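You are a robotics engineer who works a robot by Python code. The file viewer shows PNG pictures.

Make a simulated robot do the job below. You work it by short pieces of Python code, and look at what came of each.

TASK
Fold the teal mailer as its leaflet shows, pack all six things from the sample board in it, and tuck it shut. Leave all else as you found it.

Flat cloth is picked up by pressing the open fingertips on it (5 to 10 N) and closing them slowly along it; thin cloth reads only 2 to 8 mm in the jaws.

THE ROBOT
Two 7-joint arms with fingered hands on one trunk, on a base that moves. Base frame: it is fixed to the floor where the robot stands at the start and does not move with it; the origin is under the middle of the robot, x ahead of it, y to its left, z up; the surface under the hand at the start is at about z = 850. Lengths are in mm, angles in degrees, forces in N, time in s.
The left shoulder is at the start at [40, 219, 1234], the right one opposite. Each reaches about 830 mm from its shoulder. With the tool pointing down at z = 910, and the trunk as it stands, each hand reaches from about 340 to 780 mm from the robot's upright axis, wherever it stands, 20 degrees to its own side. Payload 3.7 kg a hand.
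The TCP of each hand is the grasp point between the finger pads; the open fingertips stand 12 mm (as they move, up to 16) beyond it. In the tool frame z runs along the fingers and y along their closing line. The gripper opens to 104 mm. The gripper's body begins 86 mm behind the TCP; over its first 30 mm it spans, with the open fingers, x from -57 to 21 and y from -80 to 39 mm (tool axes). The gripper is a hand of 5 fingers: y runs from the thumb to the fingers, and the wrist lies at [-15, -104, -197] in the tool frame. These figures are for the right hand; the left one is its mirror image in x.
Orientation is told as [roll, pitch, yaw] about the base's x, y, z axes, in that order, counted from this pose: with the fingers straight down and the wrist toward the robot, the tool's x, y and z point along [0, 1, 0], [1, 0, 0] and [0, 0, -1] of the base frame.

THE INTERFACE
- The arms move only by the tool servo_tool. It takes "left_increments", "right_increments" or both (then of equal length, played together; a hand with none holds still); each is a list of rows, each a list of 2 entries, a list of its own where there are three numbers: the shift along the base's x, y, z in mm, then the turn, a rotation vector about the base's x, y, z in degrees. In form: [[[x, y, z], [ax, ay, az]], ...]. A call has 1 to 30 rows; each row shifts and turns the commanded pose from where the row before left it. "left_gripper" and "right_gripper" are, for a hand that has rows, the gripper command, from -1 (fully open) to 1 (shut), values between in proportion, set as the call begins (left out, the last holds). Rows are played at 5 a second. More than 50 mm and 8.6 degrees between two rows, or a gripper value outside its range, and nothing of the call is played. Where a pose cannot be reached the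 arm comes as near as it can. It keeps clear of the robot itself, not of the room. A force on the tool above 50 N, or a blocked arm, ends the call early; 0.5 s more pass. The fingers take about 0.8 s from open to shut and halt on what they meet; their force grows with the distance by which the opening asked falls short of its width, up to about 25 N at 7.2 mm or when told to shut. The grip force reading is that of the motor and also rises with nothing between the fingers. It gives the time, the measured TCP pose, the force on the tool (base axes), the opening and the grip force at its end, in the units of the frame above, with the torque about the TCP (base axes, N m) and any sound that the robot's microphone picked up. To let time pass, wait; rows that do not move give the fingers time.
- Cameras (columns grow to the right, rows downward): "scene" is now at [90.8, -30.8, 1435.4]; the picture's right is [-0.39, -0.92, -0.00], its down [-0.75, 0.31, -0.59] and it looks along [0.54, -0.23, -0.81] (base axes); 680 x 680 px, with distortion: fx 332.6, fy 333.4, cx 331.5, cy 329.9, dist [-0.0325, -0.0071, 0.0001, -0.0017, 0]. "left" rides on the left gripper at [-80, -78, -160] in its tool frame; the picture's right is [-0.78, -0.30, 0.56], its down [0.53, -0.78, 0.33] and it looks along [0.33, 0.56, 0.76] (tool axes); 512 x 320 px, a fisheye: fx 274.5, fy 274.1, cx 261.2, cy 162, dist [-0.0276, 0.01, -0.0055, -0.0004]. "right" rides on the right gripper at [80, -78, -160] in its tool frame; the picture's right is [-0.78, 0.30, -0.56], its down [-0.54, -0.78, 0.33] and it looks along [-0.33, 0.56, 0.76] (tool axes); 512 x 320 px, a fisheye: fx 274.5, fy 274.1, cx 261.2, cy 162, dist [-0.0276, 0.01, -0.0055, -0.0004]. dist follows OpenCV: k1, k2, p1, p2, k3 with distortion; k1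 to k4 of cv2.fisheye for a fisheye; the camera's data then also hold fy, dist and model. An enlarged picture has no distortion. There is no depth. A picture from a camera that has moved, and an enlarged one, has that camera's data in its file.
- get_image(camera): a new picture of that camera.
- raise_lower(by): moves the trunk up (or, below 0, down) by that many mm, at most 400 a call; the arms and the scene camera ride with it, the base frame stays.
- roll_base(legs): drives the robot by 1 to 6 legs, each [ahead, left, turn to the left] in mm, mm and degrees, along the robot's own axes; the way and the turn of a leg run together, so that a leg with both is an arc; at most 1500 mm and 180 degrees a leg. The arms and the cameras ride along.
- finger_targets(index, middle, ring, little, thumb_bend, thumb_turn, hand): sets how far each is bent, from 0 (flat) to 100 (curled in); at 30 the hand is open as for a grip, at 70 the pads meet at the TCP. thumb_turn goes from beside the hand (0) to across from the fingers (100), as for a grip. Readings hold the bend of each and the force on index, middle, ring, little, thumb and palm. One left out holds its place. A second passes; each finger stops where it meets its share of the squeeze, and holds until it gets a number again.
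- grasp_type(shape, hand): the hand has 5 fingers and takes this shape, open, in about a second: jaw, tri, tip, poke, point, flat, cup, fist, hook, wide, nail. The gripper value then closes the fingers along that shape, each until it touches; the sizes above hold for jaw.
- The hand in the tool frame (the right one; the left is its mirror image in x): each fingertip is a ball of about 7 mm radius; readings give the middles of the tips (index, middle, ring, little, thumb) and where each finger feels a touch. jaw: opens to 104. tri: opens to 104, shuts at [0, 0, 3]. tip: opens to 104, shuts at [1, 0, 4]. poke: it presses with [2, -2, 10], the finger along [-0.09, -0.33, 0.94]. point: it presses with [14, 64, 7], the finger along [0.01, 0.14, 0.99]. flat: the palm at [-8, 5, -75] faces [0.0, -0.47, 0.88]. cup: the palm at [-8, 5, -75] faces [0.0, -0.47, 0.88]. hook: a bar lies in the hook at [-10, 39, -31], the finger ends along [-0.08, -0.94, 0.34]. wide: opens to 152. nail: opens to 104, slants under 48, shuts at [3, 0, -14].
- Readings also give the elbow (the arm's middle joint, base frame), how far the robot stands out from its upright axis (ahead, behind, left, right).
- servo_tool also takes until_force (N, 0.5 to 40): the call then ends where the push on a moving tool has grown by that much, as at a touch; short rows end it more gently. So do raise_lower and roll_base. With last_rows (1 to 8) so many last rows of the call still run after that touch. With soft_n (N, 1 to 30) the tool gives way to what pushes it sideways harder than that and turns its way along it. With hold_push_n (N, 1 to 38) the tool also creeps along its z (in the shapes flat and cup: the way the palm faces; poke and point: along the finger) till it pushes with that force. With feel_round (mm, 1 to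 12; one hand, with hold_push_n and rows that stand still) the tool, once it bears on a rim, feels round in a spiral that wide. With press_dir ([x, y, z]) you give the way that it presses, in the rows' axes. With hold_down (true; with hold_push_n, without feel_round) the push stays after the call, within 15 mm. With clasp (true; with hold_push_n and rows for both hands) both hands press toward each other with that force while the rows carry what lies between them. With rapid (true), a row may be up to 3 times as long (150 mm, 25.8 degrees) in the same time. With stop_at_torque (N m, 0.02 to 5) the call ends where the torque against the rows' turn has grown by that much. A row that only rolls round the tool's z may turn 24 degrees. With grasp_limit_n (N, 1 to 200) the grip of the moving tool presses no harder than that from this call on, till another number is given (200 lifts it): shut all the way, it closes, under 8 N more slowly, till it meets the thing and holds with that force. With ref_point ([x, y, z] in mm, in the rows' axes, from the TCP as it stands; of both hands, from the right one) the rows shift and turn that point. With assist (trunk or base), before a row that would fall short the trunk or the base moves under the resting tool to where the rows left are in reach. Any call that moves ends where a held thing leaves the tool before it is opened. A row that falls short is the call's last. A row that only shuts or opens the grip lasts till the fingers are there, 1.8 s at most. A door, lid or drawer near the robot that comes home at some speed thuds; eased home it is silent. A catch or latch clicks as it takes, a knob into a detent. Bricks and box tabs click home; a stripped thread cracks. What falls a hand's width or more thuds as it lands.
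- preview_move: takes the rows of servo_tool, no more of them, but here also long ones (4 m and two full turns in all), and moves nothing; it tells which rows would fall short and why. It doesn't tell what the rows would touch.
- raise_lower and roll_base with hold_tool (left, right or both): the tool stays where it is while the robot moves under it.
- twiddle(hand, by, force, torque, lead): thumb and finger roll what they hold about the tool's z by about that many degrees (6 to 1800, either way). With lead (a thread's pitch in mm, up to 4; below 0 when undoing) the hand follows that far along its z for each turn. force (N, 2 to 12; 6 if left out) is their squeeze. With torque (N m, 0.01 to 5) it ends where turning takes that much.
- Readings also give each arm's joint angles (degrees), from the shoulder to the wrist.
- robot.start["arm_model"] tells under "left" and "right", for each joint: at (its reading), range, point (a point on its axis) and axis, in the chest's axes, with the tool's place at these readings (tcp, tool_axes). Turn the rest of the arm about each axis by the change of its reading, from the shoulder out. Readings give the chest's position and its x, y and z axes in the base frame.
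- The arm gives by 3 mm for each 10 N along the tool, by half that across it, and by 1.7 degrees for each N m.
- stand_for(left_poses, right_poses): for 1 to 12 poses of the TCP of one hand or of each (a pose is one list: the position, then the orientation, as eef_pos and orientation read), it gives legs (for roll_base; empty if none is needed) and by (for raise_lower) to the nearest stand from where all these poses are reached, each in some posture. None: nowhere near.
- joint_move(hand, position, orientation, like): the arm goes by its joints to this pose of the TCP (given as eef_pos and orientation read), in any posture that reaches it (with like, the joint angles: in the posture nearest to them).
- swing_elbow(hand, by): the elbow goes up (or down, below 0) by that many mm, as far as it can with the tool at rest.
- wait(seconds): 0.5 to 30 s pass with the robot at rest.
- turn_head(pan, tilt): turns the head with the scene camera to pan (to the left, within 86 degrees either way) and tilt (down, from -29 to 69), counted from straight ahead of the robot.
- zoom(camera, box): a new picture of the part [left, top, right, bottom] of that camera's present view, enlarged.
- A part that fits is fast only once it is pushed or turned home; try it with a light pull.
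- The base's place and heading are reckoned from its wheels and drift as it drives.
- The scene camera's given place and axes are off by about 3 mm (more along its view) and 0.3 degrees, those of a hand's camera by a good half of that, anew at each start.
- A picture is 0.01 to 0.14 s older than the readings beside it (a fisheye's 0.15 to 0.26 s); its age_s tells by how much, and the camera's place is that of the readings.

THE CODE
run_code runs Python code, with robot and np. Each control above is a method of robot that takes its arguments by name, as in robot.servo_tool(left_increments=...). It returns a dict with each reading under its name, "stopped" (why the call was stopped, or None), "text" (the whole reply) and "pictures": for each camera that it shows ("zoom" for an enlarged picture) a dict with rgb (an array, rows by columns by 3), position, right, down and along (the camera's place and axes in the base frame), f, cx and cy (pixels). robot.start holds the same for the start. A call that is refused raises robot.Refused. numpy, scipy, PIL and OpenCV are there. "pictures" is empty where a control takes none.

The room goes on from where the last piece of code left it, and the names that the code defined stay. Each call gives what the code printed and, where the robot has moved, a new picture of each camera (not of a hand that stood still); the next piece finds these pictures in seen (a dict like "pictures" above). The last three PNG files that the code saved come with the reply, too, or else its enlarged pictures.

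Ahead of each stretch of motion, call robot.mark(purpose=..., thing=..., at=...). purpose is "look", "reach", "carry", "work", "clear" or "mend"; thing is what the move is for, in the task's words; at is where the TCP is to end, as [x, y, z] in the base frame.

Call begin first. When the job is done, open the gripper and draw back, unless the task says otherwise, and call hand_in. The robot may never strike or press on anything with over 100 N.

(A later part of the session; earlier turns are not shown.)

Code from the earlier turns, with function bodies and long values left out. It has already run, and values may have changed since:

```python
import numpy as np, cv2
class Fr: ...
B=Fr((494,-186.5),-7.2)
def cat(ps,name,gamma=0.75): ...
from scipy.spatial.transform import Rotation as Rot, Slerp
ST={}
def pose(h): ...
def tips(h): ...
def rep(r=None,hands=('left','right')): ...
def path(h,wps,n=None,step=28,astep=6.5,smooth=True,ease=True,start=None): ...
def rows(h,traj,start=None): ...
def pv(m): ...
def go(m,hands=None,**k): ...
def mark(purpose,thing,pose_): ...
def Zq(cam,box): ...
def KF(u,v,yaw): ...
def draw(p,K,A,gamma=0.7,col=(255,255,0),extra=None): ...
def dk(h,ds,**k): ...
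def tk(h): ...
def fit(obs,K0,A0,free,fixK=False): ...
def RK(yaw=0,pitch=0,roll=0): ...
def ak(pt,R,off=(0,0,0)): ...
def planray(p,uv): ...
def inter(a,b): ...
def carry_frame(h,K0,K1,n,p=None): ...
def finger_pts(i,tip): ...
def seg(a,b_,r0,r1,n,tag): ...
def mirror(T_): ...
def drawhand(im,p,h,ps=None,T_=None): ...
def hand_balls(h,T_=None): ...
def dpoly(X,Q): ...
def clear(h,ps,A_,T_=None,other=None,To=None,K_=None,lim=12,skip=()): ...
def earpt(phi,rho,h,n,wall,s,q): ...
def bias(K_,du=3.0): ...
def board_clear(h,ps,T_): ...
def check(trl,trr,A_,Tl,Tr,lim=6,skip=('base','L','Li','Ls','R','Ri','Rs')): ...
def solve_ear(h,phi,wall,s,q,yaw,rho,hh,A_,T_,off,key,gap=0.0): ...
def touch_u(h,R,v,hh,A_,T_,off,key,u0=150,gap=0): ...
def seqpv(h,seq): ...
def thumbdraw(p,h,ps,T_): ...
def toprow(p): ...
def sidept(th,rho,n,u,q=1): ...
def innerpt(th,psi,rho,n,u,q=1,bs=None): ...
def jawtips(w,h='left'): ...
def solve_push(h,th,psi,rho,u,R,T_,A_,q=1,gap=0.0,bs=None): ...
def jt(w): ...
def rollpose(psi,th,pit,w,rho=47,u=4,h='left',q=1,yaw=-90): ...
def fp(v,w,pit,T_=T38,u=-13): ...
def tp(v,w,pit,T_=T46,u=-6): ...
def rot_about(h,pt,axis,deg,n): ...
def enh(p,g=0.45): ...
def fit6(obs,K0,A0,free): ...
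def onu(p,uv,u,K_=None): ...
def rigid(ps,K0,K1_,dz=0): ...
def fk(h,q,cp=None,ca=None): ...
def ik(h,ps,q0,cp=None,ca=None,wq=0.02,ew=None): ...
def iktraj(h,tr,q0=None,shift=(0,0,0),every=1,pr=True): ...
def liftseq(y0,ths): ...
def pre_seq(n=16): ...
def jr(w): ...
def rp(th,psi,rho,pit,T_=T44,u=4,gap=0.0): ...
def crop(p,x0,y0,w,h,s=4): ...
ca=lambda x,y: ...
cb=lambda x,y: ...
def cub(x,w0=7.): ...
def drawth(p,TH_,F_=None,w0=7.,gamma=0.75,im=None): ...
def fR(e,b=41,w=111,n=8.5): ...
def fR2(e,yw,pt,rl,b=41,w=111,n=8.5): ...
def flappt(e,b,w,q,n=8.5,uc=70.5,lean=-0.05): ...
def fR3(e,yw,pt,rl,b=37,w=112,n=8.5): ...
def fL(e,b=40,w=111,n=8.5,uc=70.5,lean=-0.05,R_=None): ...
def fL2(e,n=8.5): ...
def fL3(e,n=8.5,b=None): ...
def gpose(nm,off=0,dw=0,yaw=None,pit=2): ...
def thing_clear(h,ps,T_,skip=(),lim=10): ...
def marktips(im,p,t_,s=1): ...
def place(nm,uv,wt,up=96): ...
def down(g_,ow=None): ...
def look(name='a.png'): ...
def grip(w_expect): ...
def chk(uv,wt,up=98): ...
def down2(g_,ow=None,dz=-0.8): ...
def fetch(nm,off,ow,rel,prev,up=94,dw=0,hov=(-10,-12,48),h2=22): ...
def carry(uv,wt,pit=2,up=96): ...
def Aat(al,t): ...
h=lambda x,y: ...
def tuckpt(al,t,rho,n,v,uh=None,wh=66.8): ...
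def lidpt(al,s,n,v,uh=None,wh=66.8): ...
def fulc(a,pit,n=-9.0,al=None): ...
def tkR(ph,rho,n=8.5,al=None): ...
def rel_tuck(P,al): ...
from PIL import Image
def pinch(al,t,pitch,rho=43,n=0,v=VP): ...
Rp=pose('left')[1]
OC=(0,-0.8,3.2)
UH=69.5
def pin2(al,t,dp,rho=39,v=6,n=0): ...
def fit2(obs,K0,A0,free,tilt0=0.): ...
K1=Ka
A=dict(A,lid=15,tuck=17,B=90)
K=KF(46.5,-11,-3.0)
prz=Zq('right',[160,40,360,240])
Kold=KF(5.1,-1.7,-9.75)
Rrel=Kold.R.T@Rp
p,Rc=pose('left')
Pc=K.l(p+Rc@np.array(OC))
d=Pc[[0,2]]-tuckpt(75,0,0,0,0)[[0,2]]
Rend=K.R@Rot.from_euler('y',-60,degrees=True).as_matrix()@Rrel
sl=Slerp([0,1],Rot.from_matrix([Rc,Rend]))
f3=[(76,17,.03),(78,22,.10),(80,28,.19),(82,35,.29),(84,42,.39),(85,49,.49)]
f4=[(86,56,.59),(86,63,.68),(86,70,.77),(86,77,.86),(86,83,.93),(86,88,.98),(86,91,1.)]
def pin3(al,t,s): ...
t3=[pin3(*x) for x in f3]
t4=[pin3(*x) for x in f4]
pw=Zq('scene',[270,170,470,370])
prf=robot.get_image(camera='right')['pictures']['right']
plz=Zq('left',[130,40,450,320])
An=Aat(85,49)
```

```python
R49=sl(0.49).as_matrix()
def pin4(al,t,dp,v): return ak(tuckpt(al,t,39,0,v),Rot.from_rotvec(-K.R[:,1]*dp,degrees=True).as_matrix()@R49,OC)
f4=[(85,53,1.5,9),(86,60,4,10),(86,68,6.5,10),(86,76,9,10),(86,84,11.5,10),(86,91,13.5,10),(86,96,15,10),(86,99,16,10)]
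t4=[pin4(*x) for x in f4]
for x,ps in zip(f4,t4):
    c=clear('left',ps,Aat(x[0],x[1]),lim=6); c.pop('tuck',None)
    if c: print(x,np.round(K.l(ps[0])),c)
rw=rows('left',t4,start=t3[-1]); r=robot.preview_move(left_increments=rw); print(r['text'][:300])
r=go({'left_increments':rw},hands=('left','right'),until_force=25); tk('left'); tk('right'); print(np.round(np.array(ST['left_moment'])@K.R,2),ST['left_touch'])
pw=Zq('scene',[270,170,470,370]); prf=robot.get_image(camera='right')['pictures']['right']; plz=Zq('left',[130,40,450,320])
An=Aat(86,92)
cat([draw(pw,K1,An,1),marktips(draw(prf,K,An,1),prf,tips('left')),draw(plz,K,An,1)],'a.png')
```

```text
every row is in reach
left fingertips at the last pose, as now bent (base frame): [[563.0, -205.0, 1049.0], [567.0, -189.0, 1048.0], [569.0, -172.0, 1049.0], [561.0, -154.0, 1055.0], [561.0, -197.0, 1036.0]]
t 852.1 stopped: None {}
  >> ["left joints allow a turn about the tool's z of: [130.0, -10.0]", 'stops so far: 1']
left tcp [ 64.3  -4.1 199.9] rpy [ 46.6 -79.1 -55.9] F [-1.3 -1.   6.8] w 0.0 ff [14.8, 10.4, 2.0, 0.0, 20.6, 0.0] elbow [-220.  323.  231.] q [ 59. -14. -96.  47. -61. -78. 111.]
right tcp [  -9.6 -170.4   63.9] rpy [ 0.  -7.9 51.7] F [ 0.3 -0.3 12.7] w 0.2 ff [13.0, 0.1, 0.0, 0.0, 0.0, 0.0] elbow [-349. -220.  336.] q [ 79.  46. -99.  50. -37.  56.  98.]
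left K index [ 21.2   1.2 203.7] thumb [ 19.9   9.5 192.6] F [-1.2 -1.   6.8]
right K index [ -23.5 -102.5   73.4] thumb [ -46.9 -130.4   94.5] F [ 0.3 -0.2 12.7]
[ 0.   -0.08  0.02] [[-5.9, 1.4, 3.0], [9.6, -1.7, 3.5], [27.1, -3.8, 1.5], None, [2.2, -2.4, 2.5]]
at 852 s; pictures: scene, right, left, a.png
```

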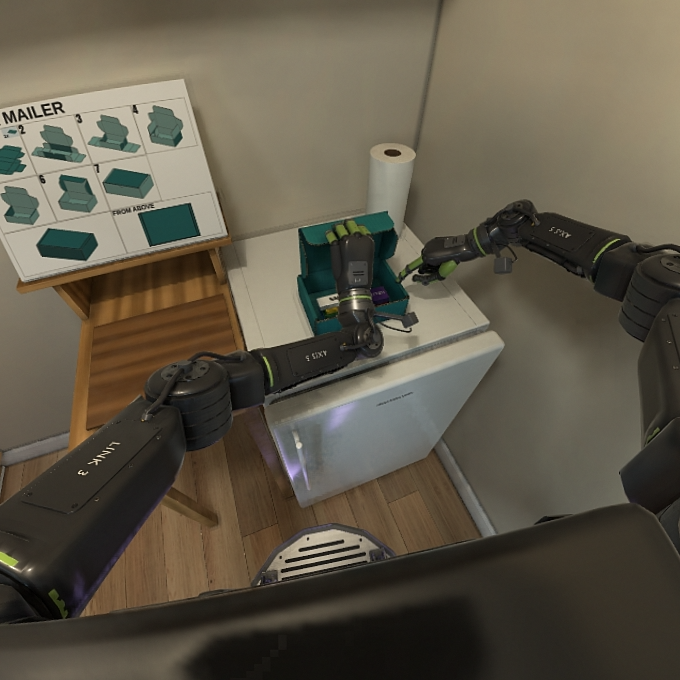

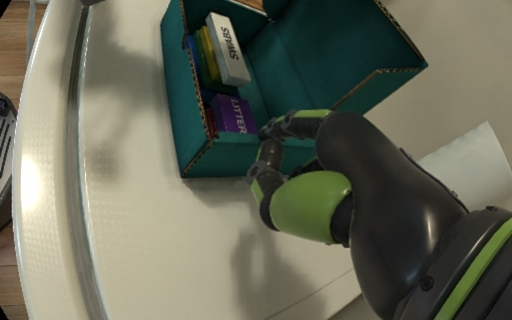

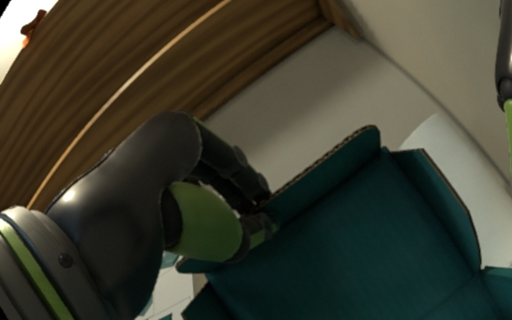

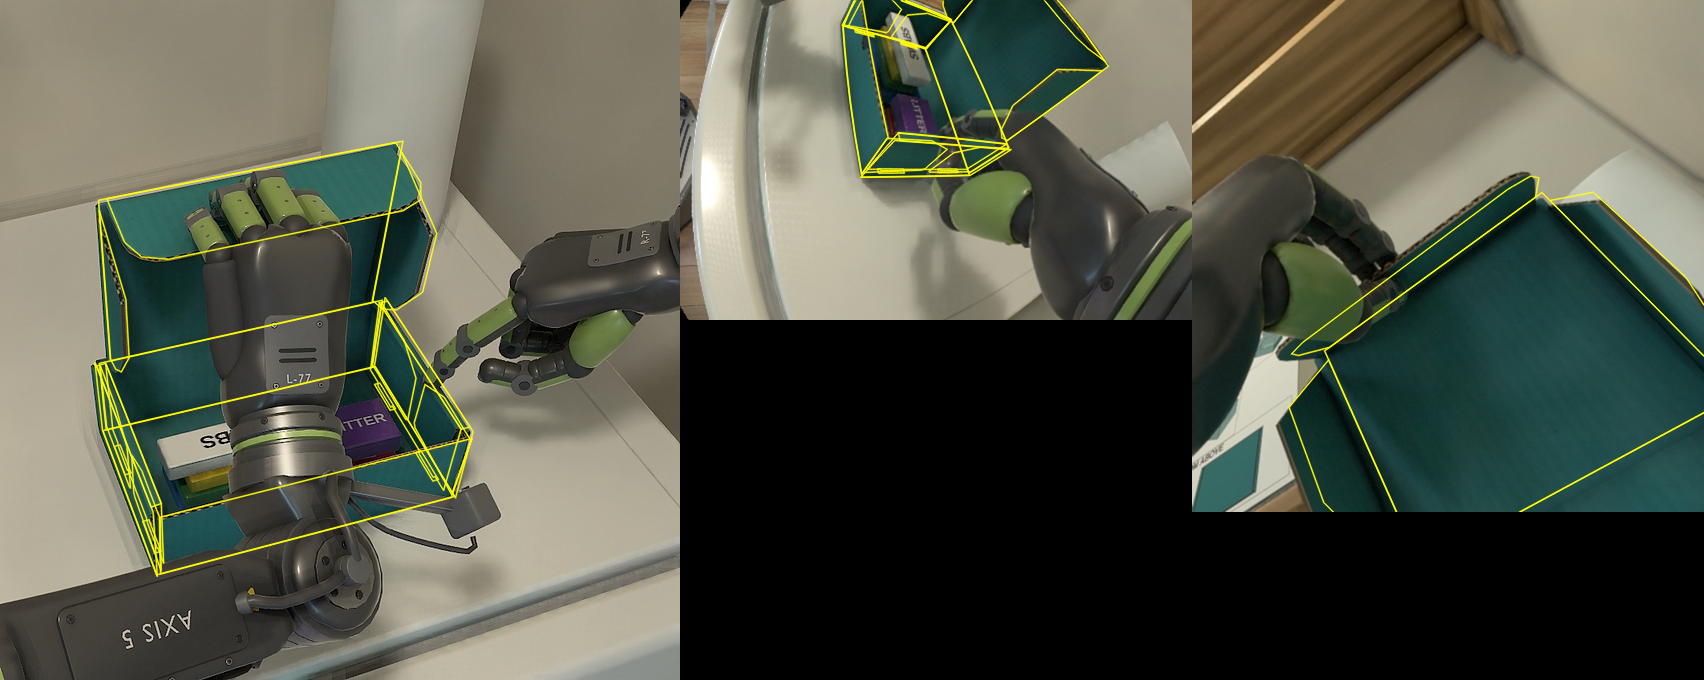

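```python
WO=58
def thumb_at(pt,pitch,w=WO,yaw=-4,roll=0): return ak(pt,RK(yaw,pitch,roll),jt(w)[4])
# which roll sign leans the wrist to the left?
for rl in (-5,5): print(rl,np.round(K.R.T@RK(0,0,rl)@np.array([15,-104,-197.])))
p,Rc=pose('left'); print('thumb when opened',np.round(K.l(p+Rc@jt(WO)[4]),1),'index',np.round(K.l(p+Rc@jt(WO)[0]),1))
print(np.round(tuckpt(82,48,58,0,0),1),np.round(tuckpt(82,48,46,8.3,0),1))
RLL=5
wp=[thumb_at((6,8,192),72,yaw=-10,roll=1),thumb_at((-14,5,222),56,yaw=-8,roll=2),thumb_at((-9,2,250),40,yaw=-6,roll=3),thumb_at(tuckpt(81,48,46,24,0),27,roll=RLL)]
tr=path('left',wp); print(len(tr))
for i,ps in enumerate(tr):
    c=clear('left',ps,Aat(82,48),jt(WO),lim=8)
    if c: print(i,np.round(K.l(ps[0])),c)
low=[(80,48,46,8.3,23),(75,50,46,8.3,17),(70,52,46,8.3,11),(65,54,45.5,8.3,6),(61,57,45,8.3,2),(60,66,44,8.3,0),(60,76,42.5,8.3,-1),(60,86,41,8.3,-2),(60,95,40,8.3,-3),(60,103,39,8.3,-4)]
tl=[thumb_at(tuckpt(a,t,rho,n,0),pt,roll=RLL) for a,t,rho,n,pt in low]
iktraj('left',tr+tl,every=3)
for x,ps in zip(low,tl): print(x[:2],clear('left',ps,Aat(x[0],x[1]),jt(WO),lim=14))
seqpv('left',tr+tl)
```

```text
-5 [-104.   32.  195.]
5 [-104.   -2.  198.]
thumb when opened [ 15.5  13.2 163.6] index [ 24.7  -3.9 233.9]
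[  2.7   0.  232.2] [ 17.3   0.  232.4]
13
0 q [ 60. -13. -94.  50. -59. -76. 110.] err 0.0 elbow [-215.  326.  231.]
3 q [ 62. -10. -87.  63. -47. -75. 100.] err 0.0 elbow [-201.  341.  240.]
6 q [ 66. -12. -76.  70. -27. -79.  81.] err 0.0 elbow [-195.  329.  264.]
9 q [ 72. -18. -66.  59. -11. -80.  68.] err 0.0 elbow [-197.  298.  303.]
12 q [ 88. -23. -84.  36.  23. -70.  72.] err 0.4 elbow [-203.  271.  381.]
15 q [ 91. -23. -90.  35.  45. -73.  67.] err 3.8 elbow [-203.  271.  393.]
18 q [ 90. -23. -90.  33.  55. -74.  63.] err 8.8 elbow [-203.  271.  385.]
21 q [ 88. -23. -90.  30.  56. -71.  61.] err 15.0 elbow [-203.  271.  374.]
22 q [ 87. -23. -90.  29.  57. -70.  60.] err 17.6 elbow [-203.  271.  372.]
(80, 48) {'tuck': ('thumb3', 0)}
(75, 50) {'tuck': ('thumb3', 0)}
(70, 52) {'tuck': ('thumb3', -1)}
(65, 54) {'tuck': ('thumb3', -1)}
(61, 57) {'tuck': ('thumb3', -1)}
(60, 66) {'tuck': ('thumb3', -1)}
(60, 76) {'lid': ('index3', 13), 'tuck': ('thumb3', -1)}
(60, 86) {'lid': ('index3', 12), 'tuck': ('thumb3', -1)}
(60, 95) {'lid': ('index3', 11), 'tuck': ('thumb3', -1)}
(60, 103) {'lid': ('index3', 11), 'tuck': ('thumb3', -1)}
left hand would fall short: row 16, 17, 18, 20, 21, 22, 23 (row 16: joint 2 at its end (1 is at the shoulder); short by 12.0 mm and 4.0 degrees; no clear posture reaches the last pose from here; it does with the base 100.0 mm ahead and 0.0 to the left; it does with the tool turned by [-8.0, -29.0, -3.0] degrees about the base axes; with assist the robot looks for a place from which the rows are in reach)
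at 852 s; pictures: scene
```

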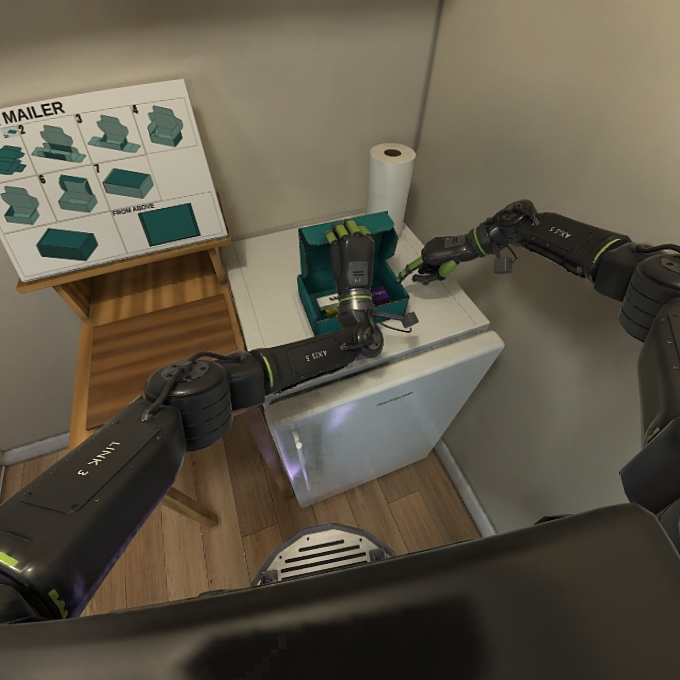

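```python
def plan1(yaw,roll,low):
    wp=[thumb_at((6,8,192),72,yaw=-10,roll=-1),thumb_at((-14,5,222),56,yaw=-9,roll=roll*.4),thumb_at((-9,2,250),40,yaw=yaw,roll=roll*.7),thumb_at(tuckpt(81,48,46,24,0),27,yaw=yaw,roll=roll)]
    tr=path('left',wp); tl=[thumb_at(tuckpt(a,t,rho,n,0),pt,yaw=yaw,roll=roll) for a,t,rho,n,pt in low]
    return tr,tl
for yaw,roll in [(-4,-6),(-8,-7),(-12,-8),(-15,-10)]:
    tr,tl=plan1(yaw,roll,low); print(yaw,roll); q=iktraj('left',tr+tl,every=6)
    ps=tl[-1]; T_=K.l(jt(WO-12)@ps[1].T+ps[0]); a=np.radians(60)
    print('tips n,s',np.round((T_[:3,0]-UH)*np.sin(a)+(T_[:3,2]-66.8)*np.cos(a),1),np.round(-(T_[:3,0]-UH)*np.cos(a)+(T_[:3,2]-66.8)*np.sin(a),1),np.round(T_[:,1]))
    r=robot.preview_move(left_increments=rows('left',tr+tl)); print(r['text'][:200])
```

```text
-4 -6
0 q [ 60. -13. -94.  50. -59. -76. 110.] err 0.0 elbow [-214.  327.  231.]
6 q [ 66.  -8. -77.  74. -26. -75.  84.] err 0.0 elbow [-186.  347.  263.]
12 q [ 76. -17. -60.  51.   3. -70.  66.] err 0.0 elbow [-189.  303.  321.]
18 q [ 74. -22. -52.  42.  19. -79.  57.] err 0.0 elbow [-202.  283.  320.]
22 q [ 82. -23. -70.  27.  43. -69.  57.] err 0.1 elbow [-204.  273.  354.]
tips n,s [14.4 14.2 16.8] [95.8 93.5 94. ] [-11.   6.  23.  39.  -0.]
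every row is in reach
left fingertips at the last pose, as now bent (base frame): [[549.0, -212.0, 1003.0], [552.0, -196.0, 1002.0], [554.0, -179.0, 1003.0], [560.0, -164.0, 1014.0], [539.0, -203.0, 1
-8 -7
0 q [ 60. -13. -94.  50. -59. -76. 110.] err 0.0 elbow [-214.  327.  231.]
6 q [ 66.  -7. -78.  75. -25. -74.  84.] err 0.0 elbow [-185.  352.  263.]
12 q [ 75. -14. -62.  54.   7. -66.  64.] err 0.0 elbow [-181.  317.  319.]
18 q [ 75. -19. -54.  44.  24. -77.  54.] err 0.0 elbow [-196.  292.  320.]
22 q [ 78. -23. -56.  29.  31. -70.  50.] err 0.0 elbow [-204.  275.  338.]
tips n,s [13.6 14.4 17.8] [96.4 93.2 92.9] [-15.   1.  18.  34.  -1.]
every row is in reach
left fingertips at the last pose, as now bent (base frame): [[548.0, -214.0, 1003.0], [551.0, -199.0, 1001.0], [555.0, -182.0, 1002.0], [562.0, -168.0, 1013.0], [538.0, -205.0, 1
-12 -8
0 q [ 60. -13. -94.  50. -59. -76. 110.] err 0.0 elbow [-214.  327.  231.]
6 q [ 66.  -7. -78.  75. -25. -73.  84.] err 0.0 elbow [-183.  355.  263.]
12 q [ 76. -11. -63.  56.  11. -63.  62.] err 0.0 elbow [-175.  330.  319.]
18 q [ 75. -18. -57.  45.  29. -74.  52.] err 0.0 elbow [-190.  300.  321.]
22 q [ 77. -22. -55.  30.  32. -69.  46.] err 0.0 elbow [-202.  280.  334.]
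tips n,s [12.6 14.2 18.4] [97.1 93.1 91.9] [-20.  -3.  13.  29.  -1.]
every row is in reach
left fingertips at the last pose, as now bent (base frame): [[546.0, -217.0, 1003.0], [551.0, -202.0, 1001.0], [556.0, -185.0, 1002.0], [564.0, -171.0, 1013.0], [538.0, -207.0, 1
-15 -10
0 q [ 60. -13. -94.  50. -59. -76. 110.] err 0.0 elbow [-214.  327.  231.]
6 q [ 66.  -6. -77.  76. -23. -72.  84.] err 0.0 elbow [-180.  361.  264.]
12 q [ 76.  -9. -64.  58.  16. -59.  61.] err 0.0 elbow [-168.  344.  320.]
18 q [ 76. -15. -59.  46.  35. -72.  51.] err 0.0 elbow [-184.  311.  322.]
22 q [ 77. -20. -58.  32.  38. -67.  44.] err 0.0 elbow [-195.  289.  332.]
tips n,s [11.8 13.7 18.4] [97.8 93.  90.9] [-23.  -7.   9.  25.  -2.]
every row is in reach
left fingertips at the last pose, as now bent (base frame): [[545.0, -219.0, 1004.0], [551.0, -204.0, 1001.0], [557.0, -188.0, 1001.0], [565.0, -174.0, 1011.0], [537.0, -208.0, 1
at 852 s; pictures: scene
```

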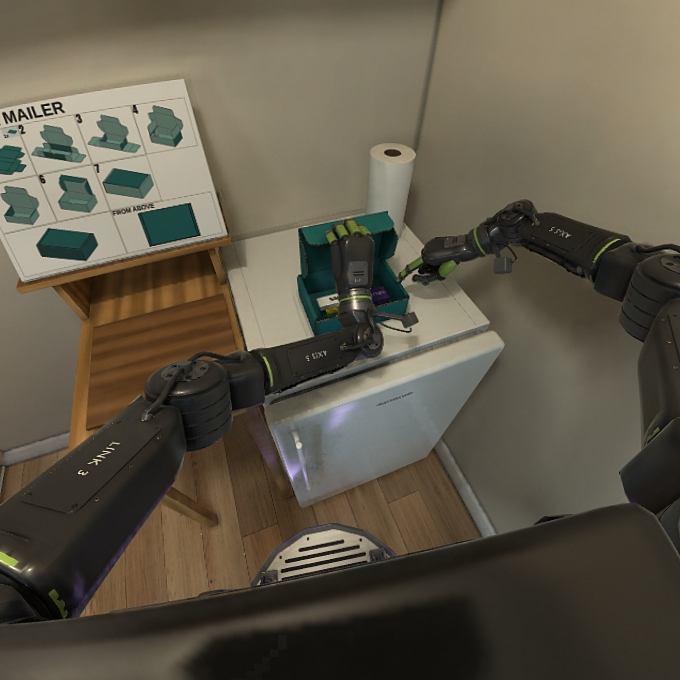

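```python
WO=48; YW=-8; RLL=-8
def thumb_at(pt,pitch,w=None,yaw=YW,roll=RLL): return ak(pt,RK(yaw,pitch,roll),jt(w or WO)[4])
wp=[thumb_at((6,9,192),72,yaw=-10,roll=-1),thumb_at((-15,6,222),56,yaw=-9,roll=-3),thumb_at((-11,2,251),40,roll=-6),thumb_at(tuckpt(82,48,46,25,0),28)]
tr=path('left',wp); print(len(tr))
for i,ps in enumerate(tr):
    for An in (Aat(82,48),Aat(78,52)):
        c=clear('left',ps,An,jt(WO),lim=6)
        if c: print(i,np.round(K.l(ps[0])),c)
mark('reach','outer face of the tuck of the teal mailer',tr[-1])
r=go({'left_increments':rows('left',tr)},hands=('left','right'),left_gripper=1-2*WO/104); tk('left'); tk('right')
pw=Zq('scene',[270,170,470,370]); prf=Zq('right',[140,0,460,200]); plz=Zq('left',[170,40,490,320])
An=Aat(82,48)
cat([draw(pw,K1,An,1),marktips(draw(prf,K,An,1),prf,tips('left')),draw(plz,K,An,1)],'a.png')
```

```text
13
0 [ 17.   8. 205.] {'tuck': ('index2', 5)}
5 [  2.   4. 244.] {'tuck': ('thumb3', 0)}
6 [  1.   3. 253.] {'tuck': ('thumb3', -3)}
t 855.2 stopped: None {}
  >> ["left joints allow a turn about the tool's z of: [50.0, -30.0]", 'stops so far: 1']
left tcp [102.1 -16.1 258.2] rpy [ -8.1 -27.1 -11.3] F [-0.1 -0.8  2.6] w 47.9 ff [0.0, 0.0, 0.0, 0.0, 2.1, 0.1] elbow [-162.  338.  367.] q [ 86.  -8. -83.  57.  24. -63.  79.]
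right tcp [  -8.8 -168.2   64.3] rpy [ 0.  -7.9 51.7] F [-0.6 -1.3 13.4] w 0.2 ff [13.0, 0.1, 0.0, 0.0, 0.1, 0.1] elbow [-348. -226.  338.] q [ 79.  47. -99.  50. -37.  56.  98.]
left K index [ 83.9 -13.2 269. ] thumb [ 29.9   1.  241.4] F [-0.1 -0.8  2.6]
right K index [ -22.8 -100.2   73.8] thumb [ -46.1 -128.1   94.9] F [-0.6 -1.3 13.4]
at 855 s; pictures: scene, left, a.png
```

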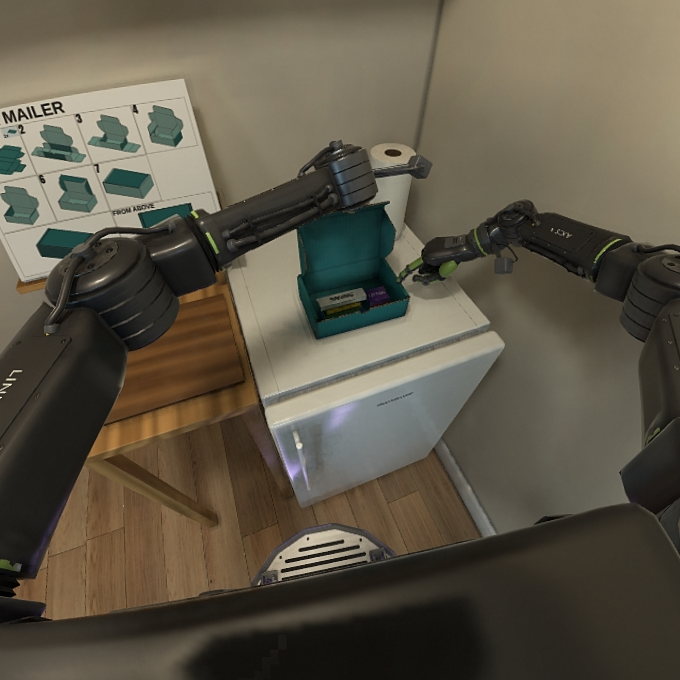

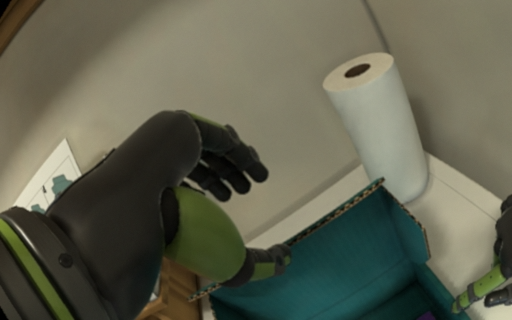

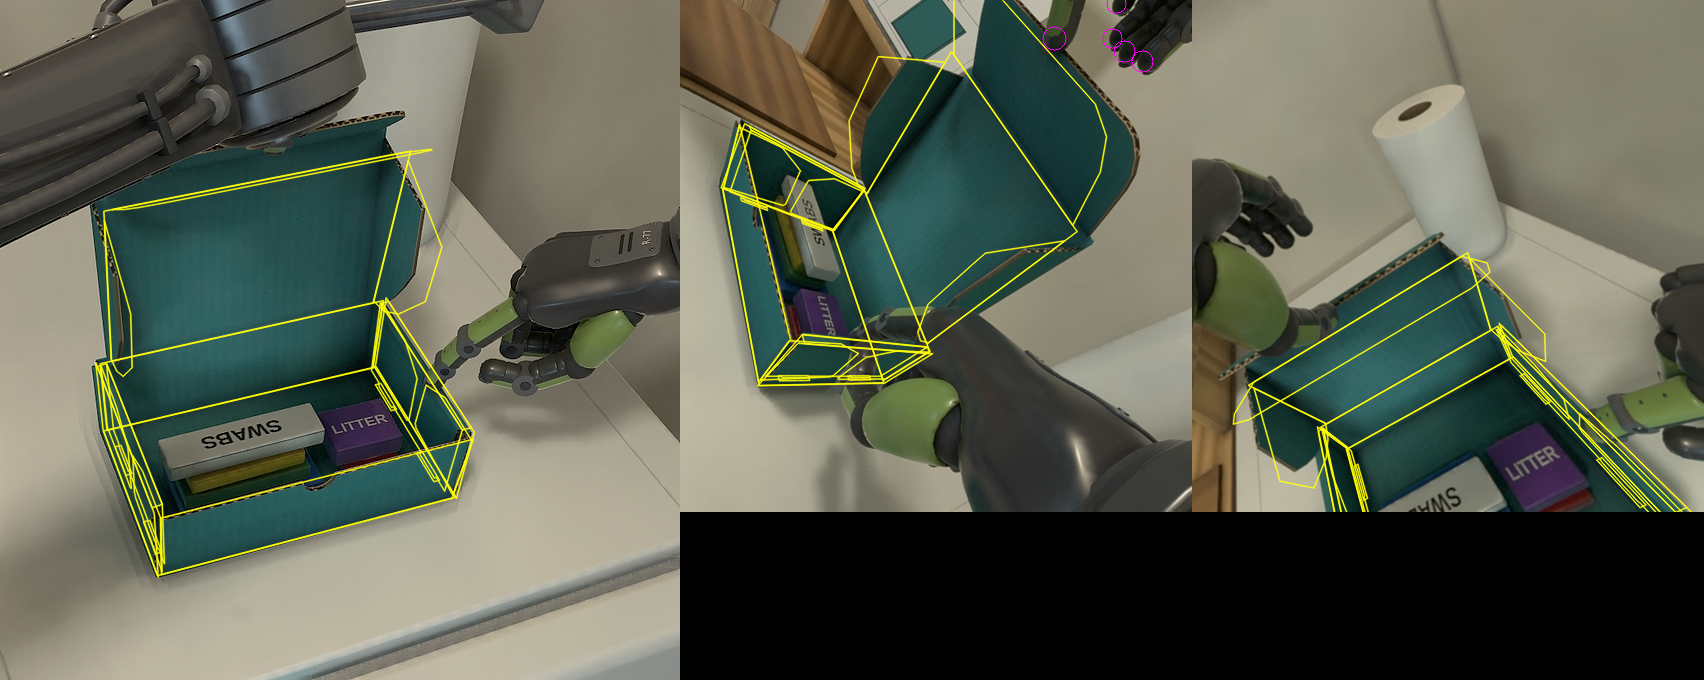

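```python
print(ST['left_touch'],ST['right_touch'])
p,R=pose('left'); print('touch',np.round(K.l(p+R@np.array(ST['left_touch'][4])),1), np.round(np.array(ST['left_moment'])@K.R,2))
prz=Zq('right',[290,0,470,140]); plz=Zq('left',[180,160,400,320]); pw2=Zq('scene',[370,250,430,310])
Image.fromarray(crop(prz,0,0,prz['rgb'].shape[1],prz['rgb'].shape[0],2)).save('a.png')
Image.fromarray(crop(plz,0,0,plz['rgb'].shape[1],plz['rgb'].shape[0],2)).save('b.png')
Image.fromarray(np.hstack([crop(pw,70,90,430,510,2),crop(pw2,0,0,680,680,1.5)])).save('c.png')
```

```text
[None, None, None, None, [1.8, -28.0, 9.1]] [[13.8, 63.8, 4.1], None, None, None, None]
touch [ 35.4   1.3 237.2] [ 0.04  0.08 -0.03]
at 855 s; pictures: a.png, b.png, c.png
```

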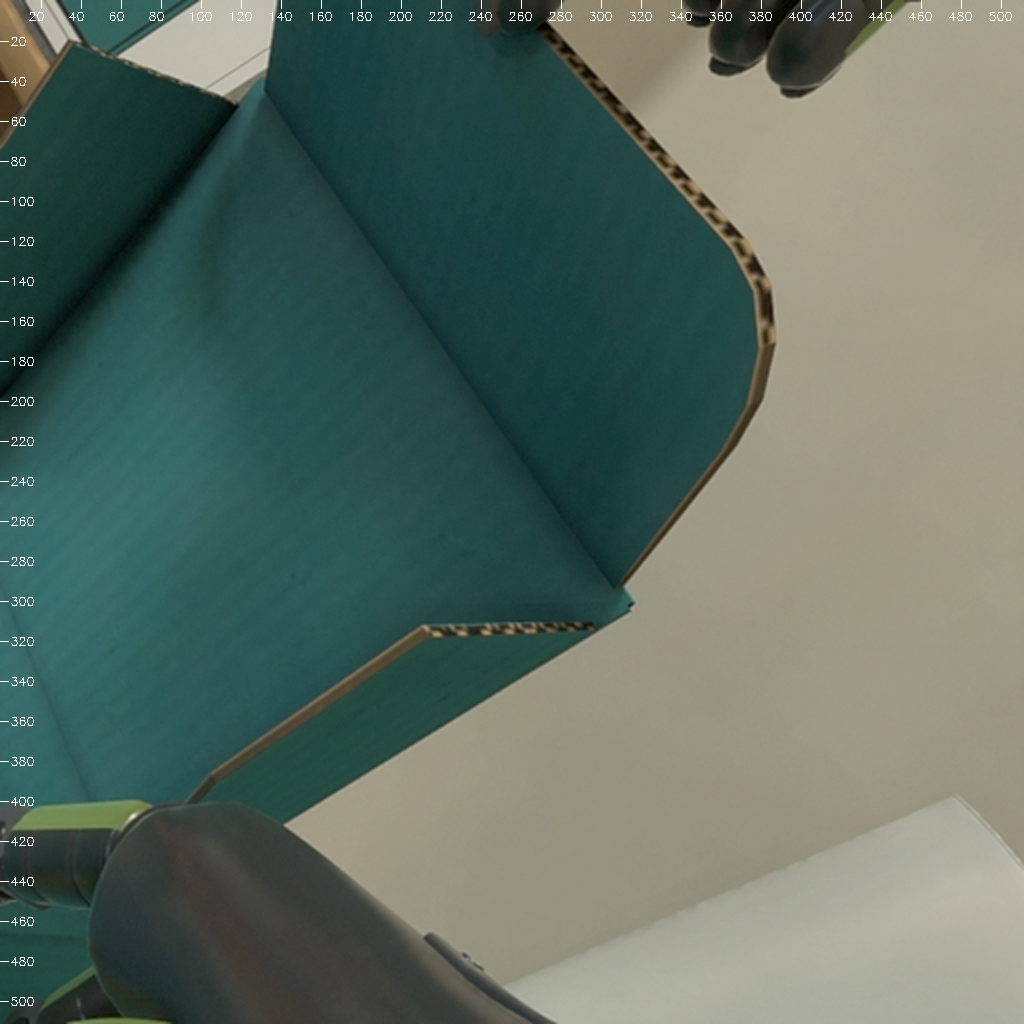

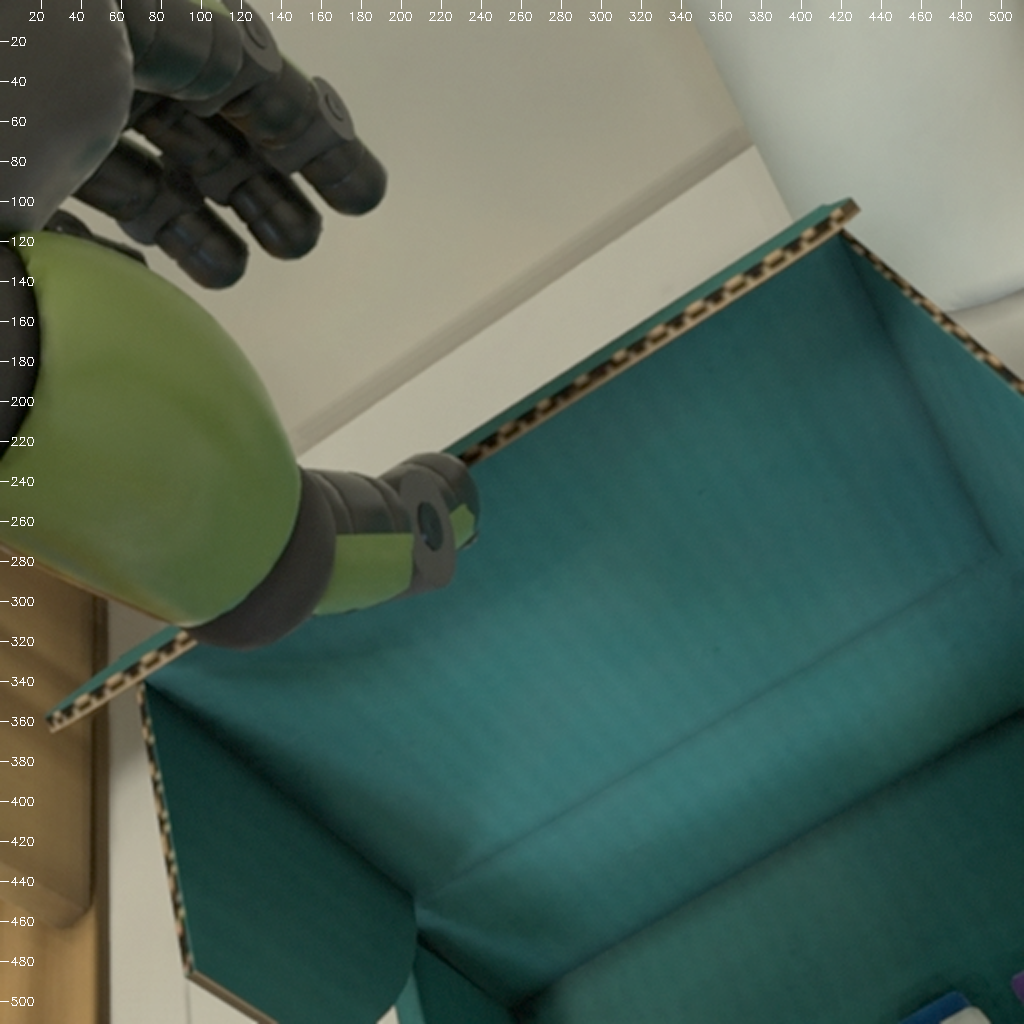

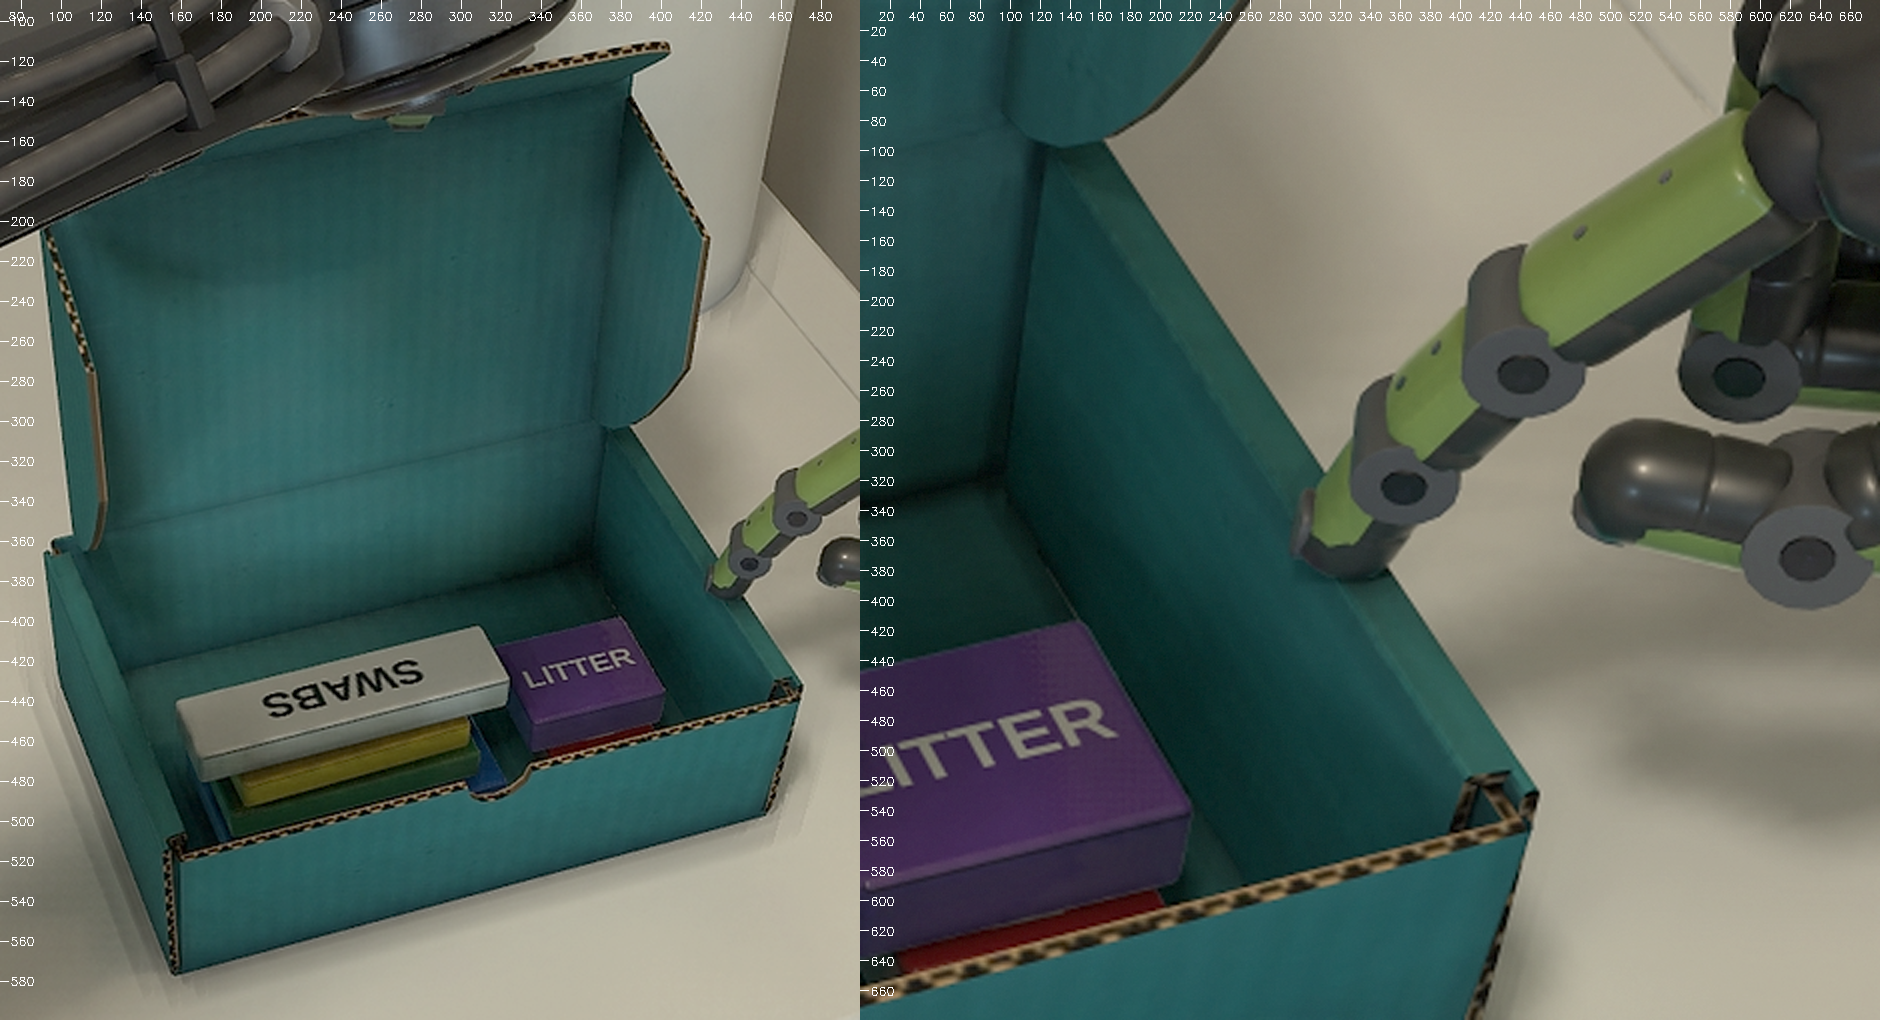

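```python
obs=[(pw,(160,517),('F',2)),(pw,(465,439),('F',1)),(pw,(159,575),('F',3)),(pw,(452,497),('F',0)),(pw,(97,364),('B',2)),(pw,(423,207),('DR',4)),(pw,(413,273),('DR',3)),(pw,(115,274),('DL',4)),(pw,(121,340),('DL',3))]
K1,A1=fit(obs,K1,dict(A,lid=-4,tuck=55),['F','B','lid','DL','DR'])
Kn=Fr(bias(K1,3).w([3.5,1,0]),K1.yaw); print(np.round(B.l(Kn.o),1),Kn.yaw-B.yaw)
ps=thumb_at((24,0,258),26)
mark('mend','tuck of the teal mailer',ps)
trm=path('left',[thumb_at((28,0,251),27),ps],n=4)
r=go({'left_increments':rows('left',trm)+[[[0,0,0],[0,0,0]]]*2},hands=('left','right')); tk('left'); tk('right')
pw=Zq('scene',[270,170,470,370]); prz=Zq('right',[270,0,450,140]); plz=Zq('left',[170,40,490,320])
An=Aat(82,48)
cat([draw(pw,K1,An,1),marktips(draw(prz,K,An,1),prz,tips('left')),draw(plz,K,An,1)],'a.png')
```

```text
K [39.  -7.8 -2.1] {'F': 86.4, 'B': 89.1, 'lid': -3.3, 'DL': 89.0, 'DR': 88.9} res [1.4 3.4 0.5 1.5 0.5 0.4 0.8 0.6 0.2]
[45.3 -8.2  0. ] -2.140873066174154
t 857.2 stopped: None {}
  >> ["left joints allow a turn about the tool's z of: [50.0, -30.0]", 'stops so far: 1']
left tcp [ 96.3 -18.5 272. ] rpy [ -7.8 -26.3 -10.9] F [-0.4  0.2 -0.1] w 47.3 ff [0.0, 0.0, 0.0, 0.0, 0.1, 0.1] elbow [-163.  338.  385.] q [ 89.  -9. -86.  57.  28. -64.  80.]
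right tcp [  -8.5 -168.3   64.1] rpy [ 0.  -7.9 51.7] F [ 0.  -0.3 13.8] w 0.2 ff [13.4, 0.1, 0.0, 0.0, 0.1, 0.0] elbow [-353. -223.  336.] q [ 79.  47. -99.  50. -37.  56.  98.]
left K index [ 78.5 -15.6 282.4] thumb [ 22.9  -1.8 255.3] F [-0.4  0.2 -0.1]
right K index [ -22.7 -101.9   71.8] thumb [ -45.8 -128.1   94.7] F [ 0.1 -0.3 13.8]
at 857 s; pictures: scene, left, a.png
```

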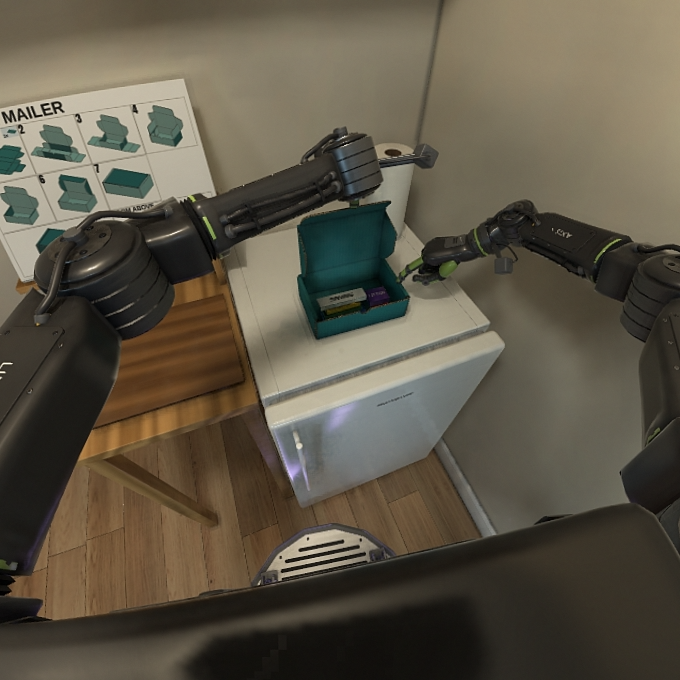

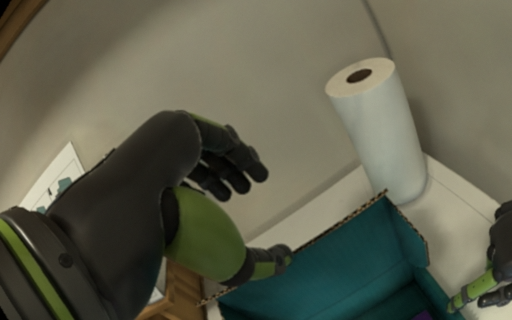

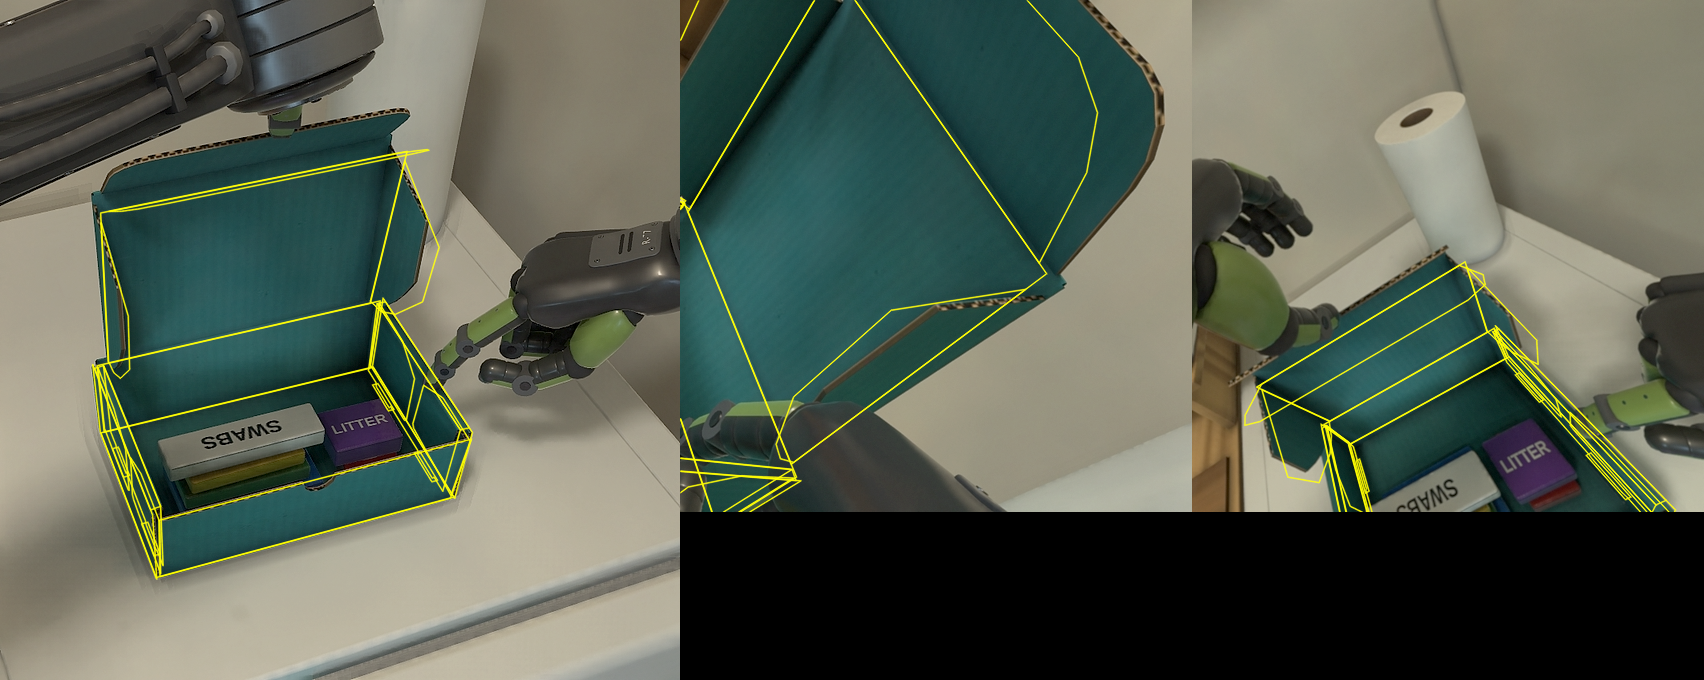

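```python
prz=Zq('right',[290,0,470,140]); pw3=Zq('scene',[290,185,400,255])
Image.fromarray(crop(prz,0,0,512,512,2)).save('a.png'); Image.fromarray(crop(pw3,0,0,680,680,1.8)).save('b.png')
plz=Zq('left',[180,160,400,320]);Image.fromarray(crop(plz,0,0,512,512,2)).save('c.png')
```

```text
at 857 s; pictures: a.png, b.png, c.png
```

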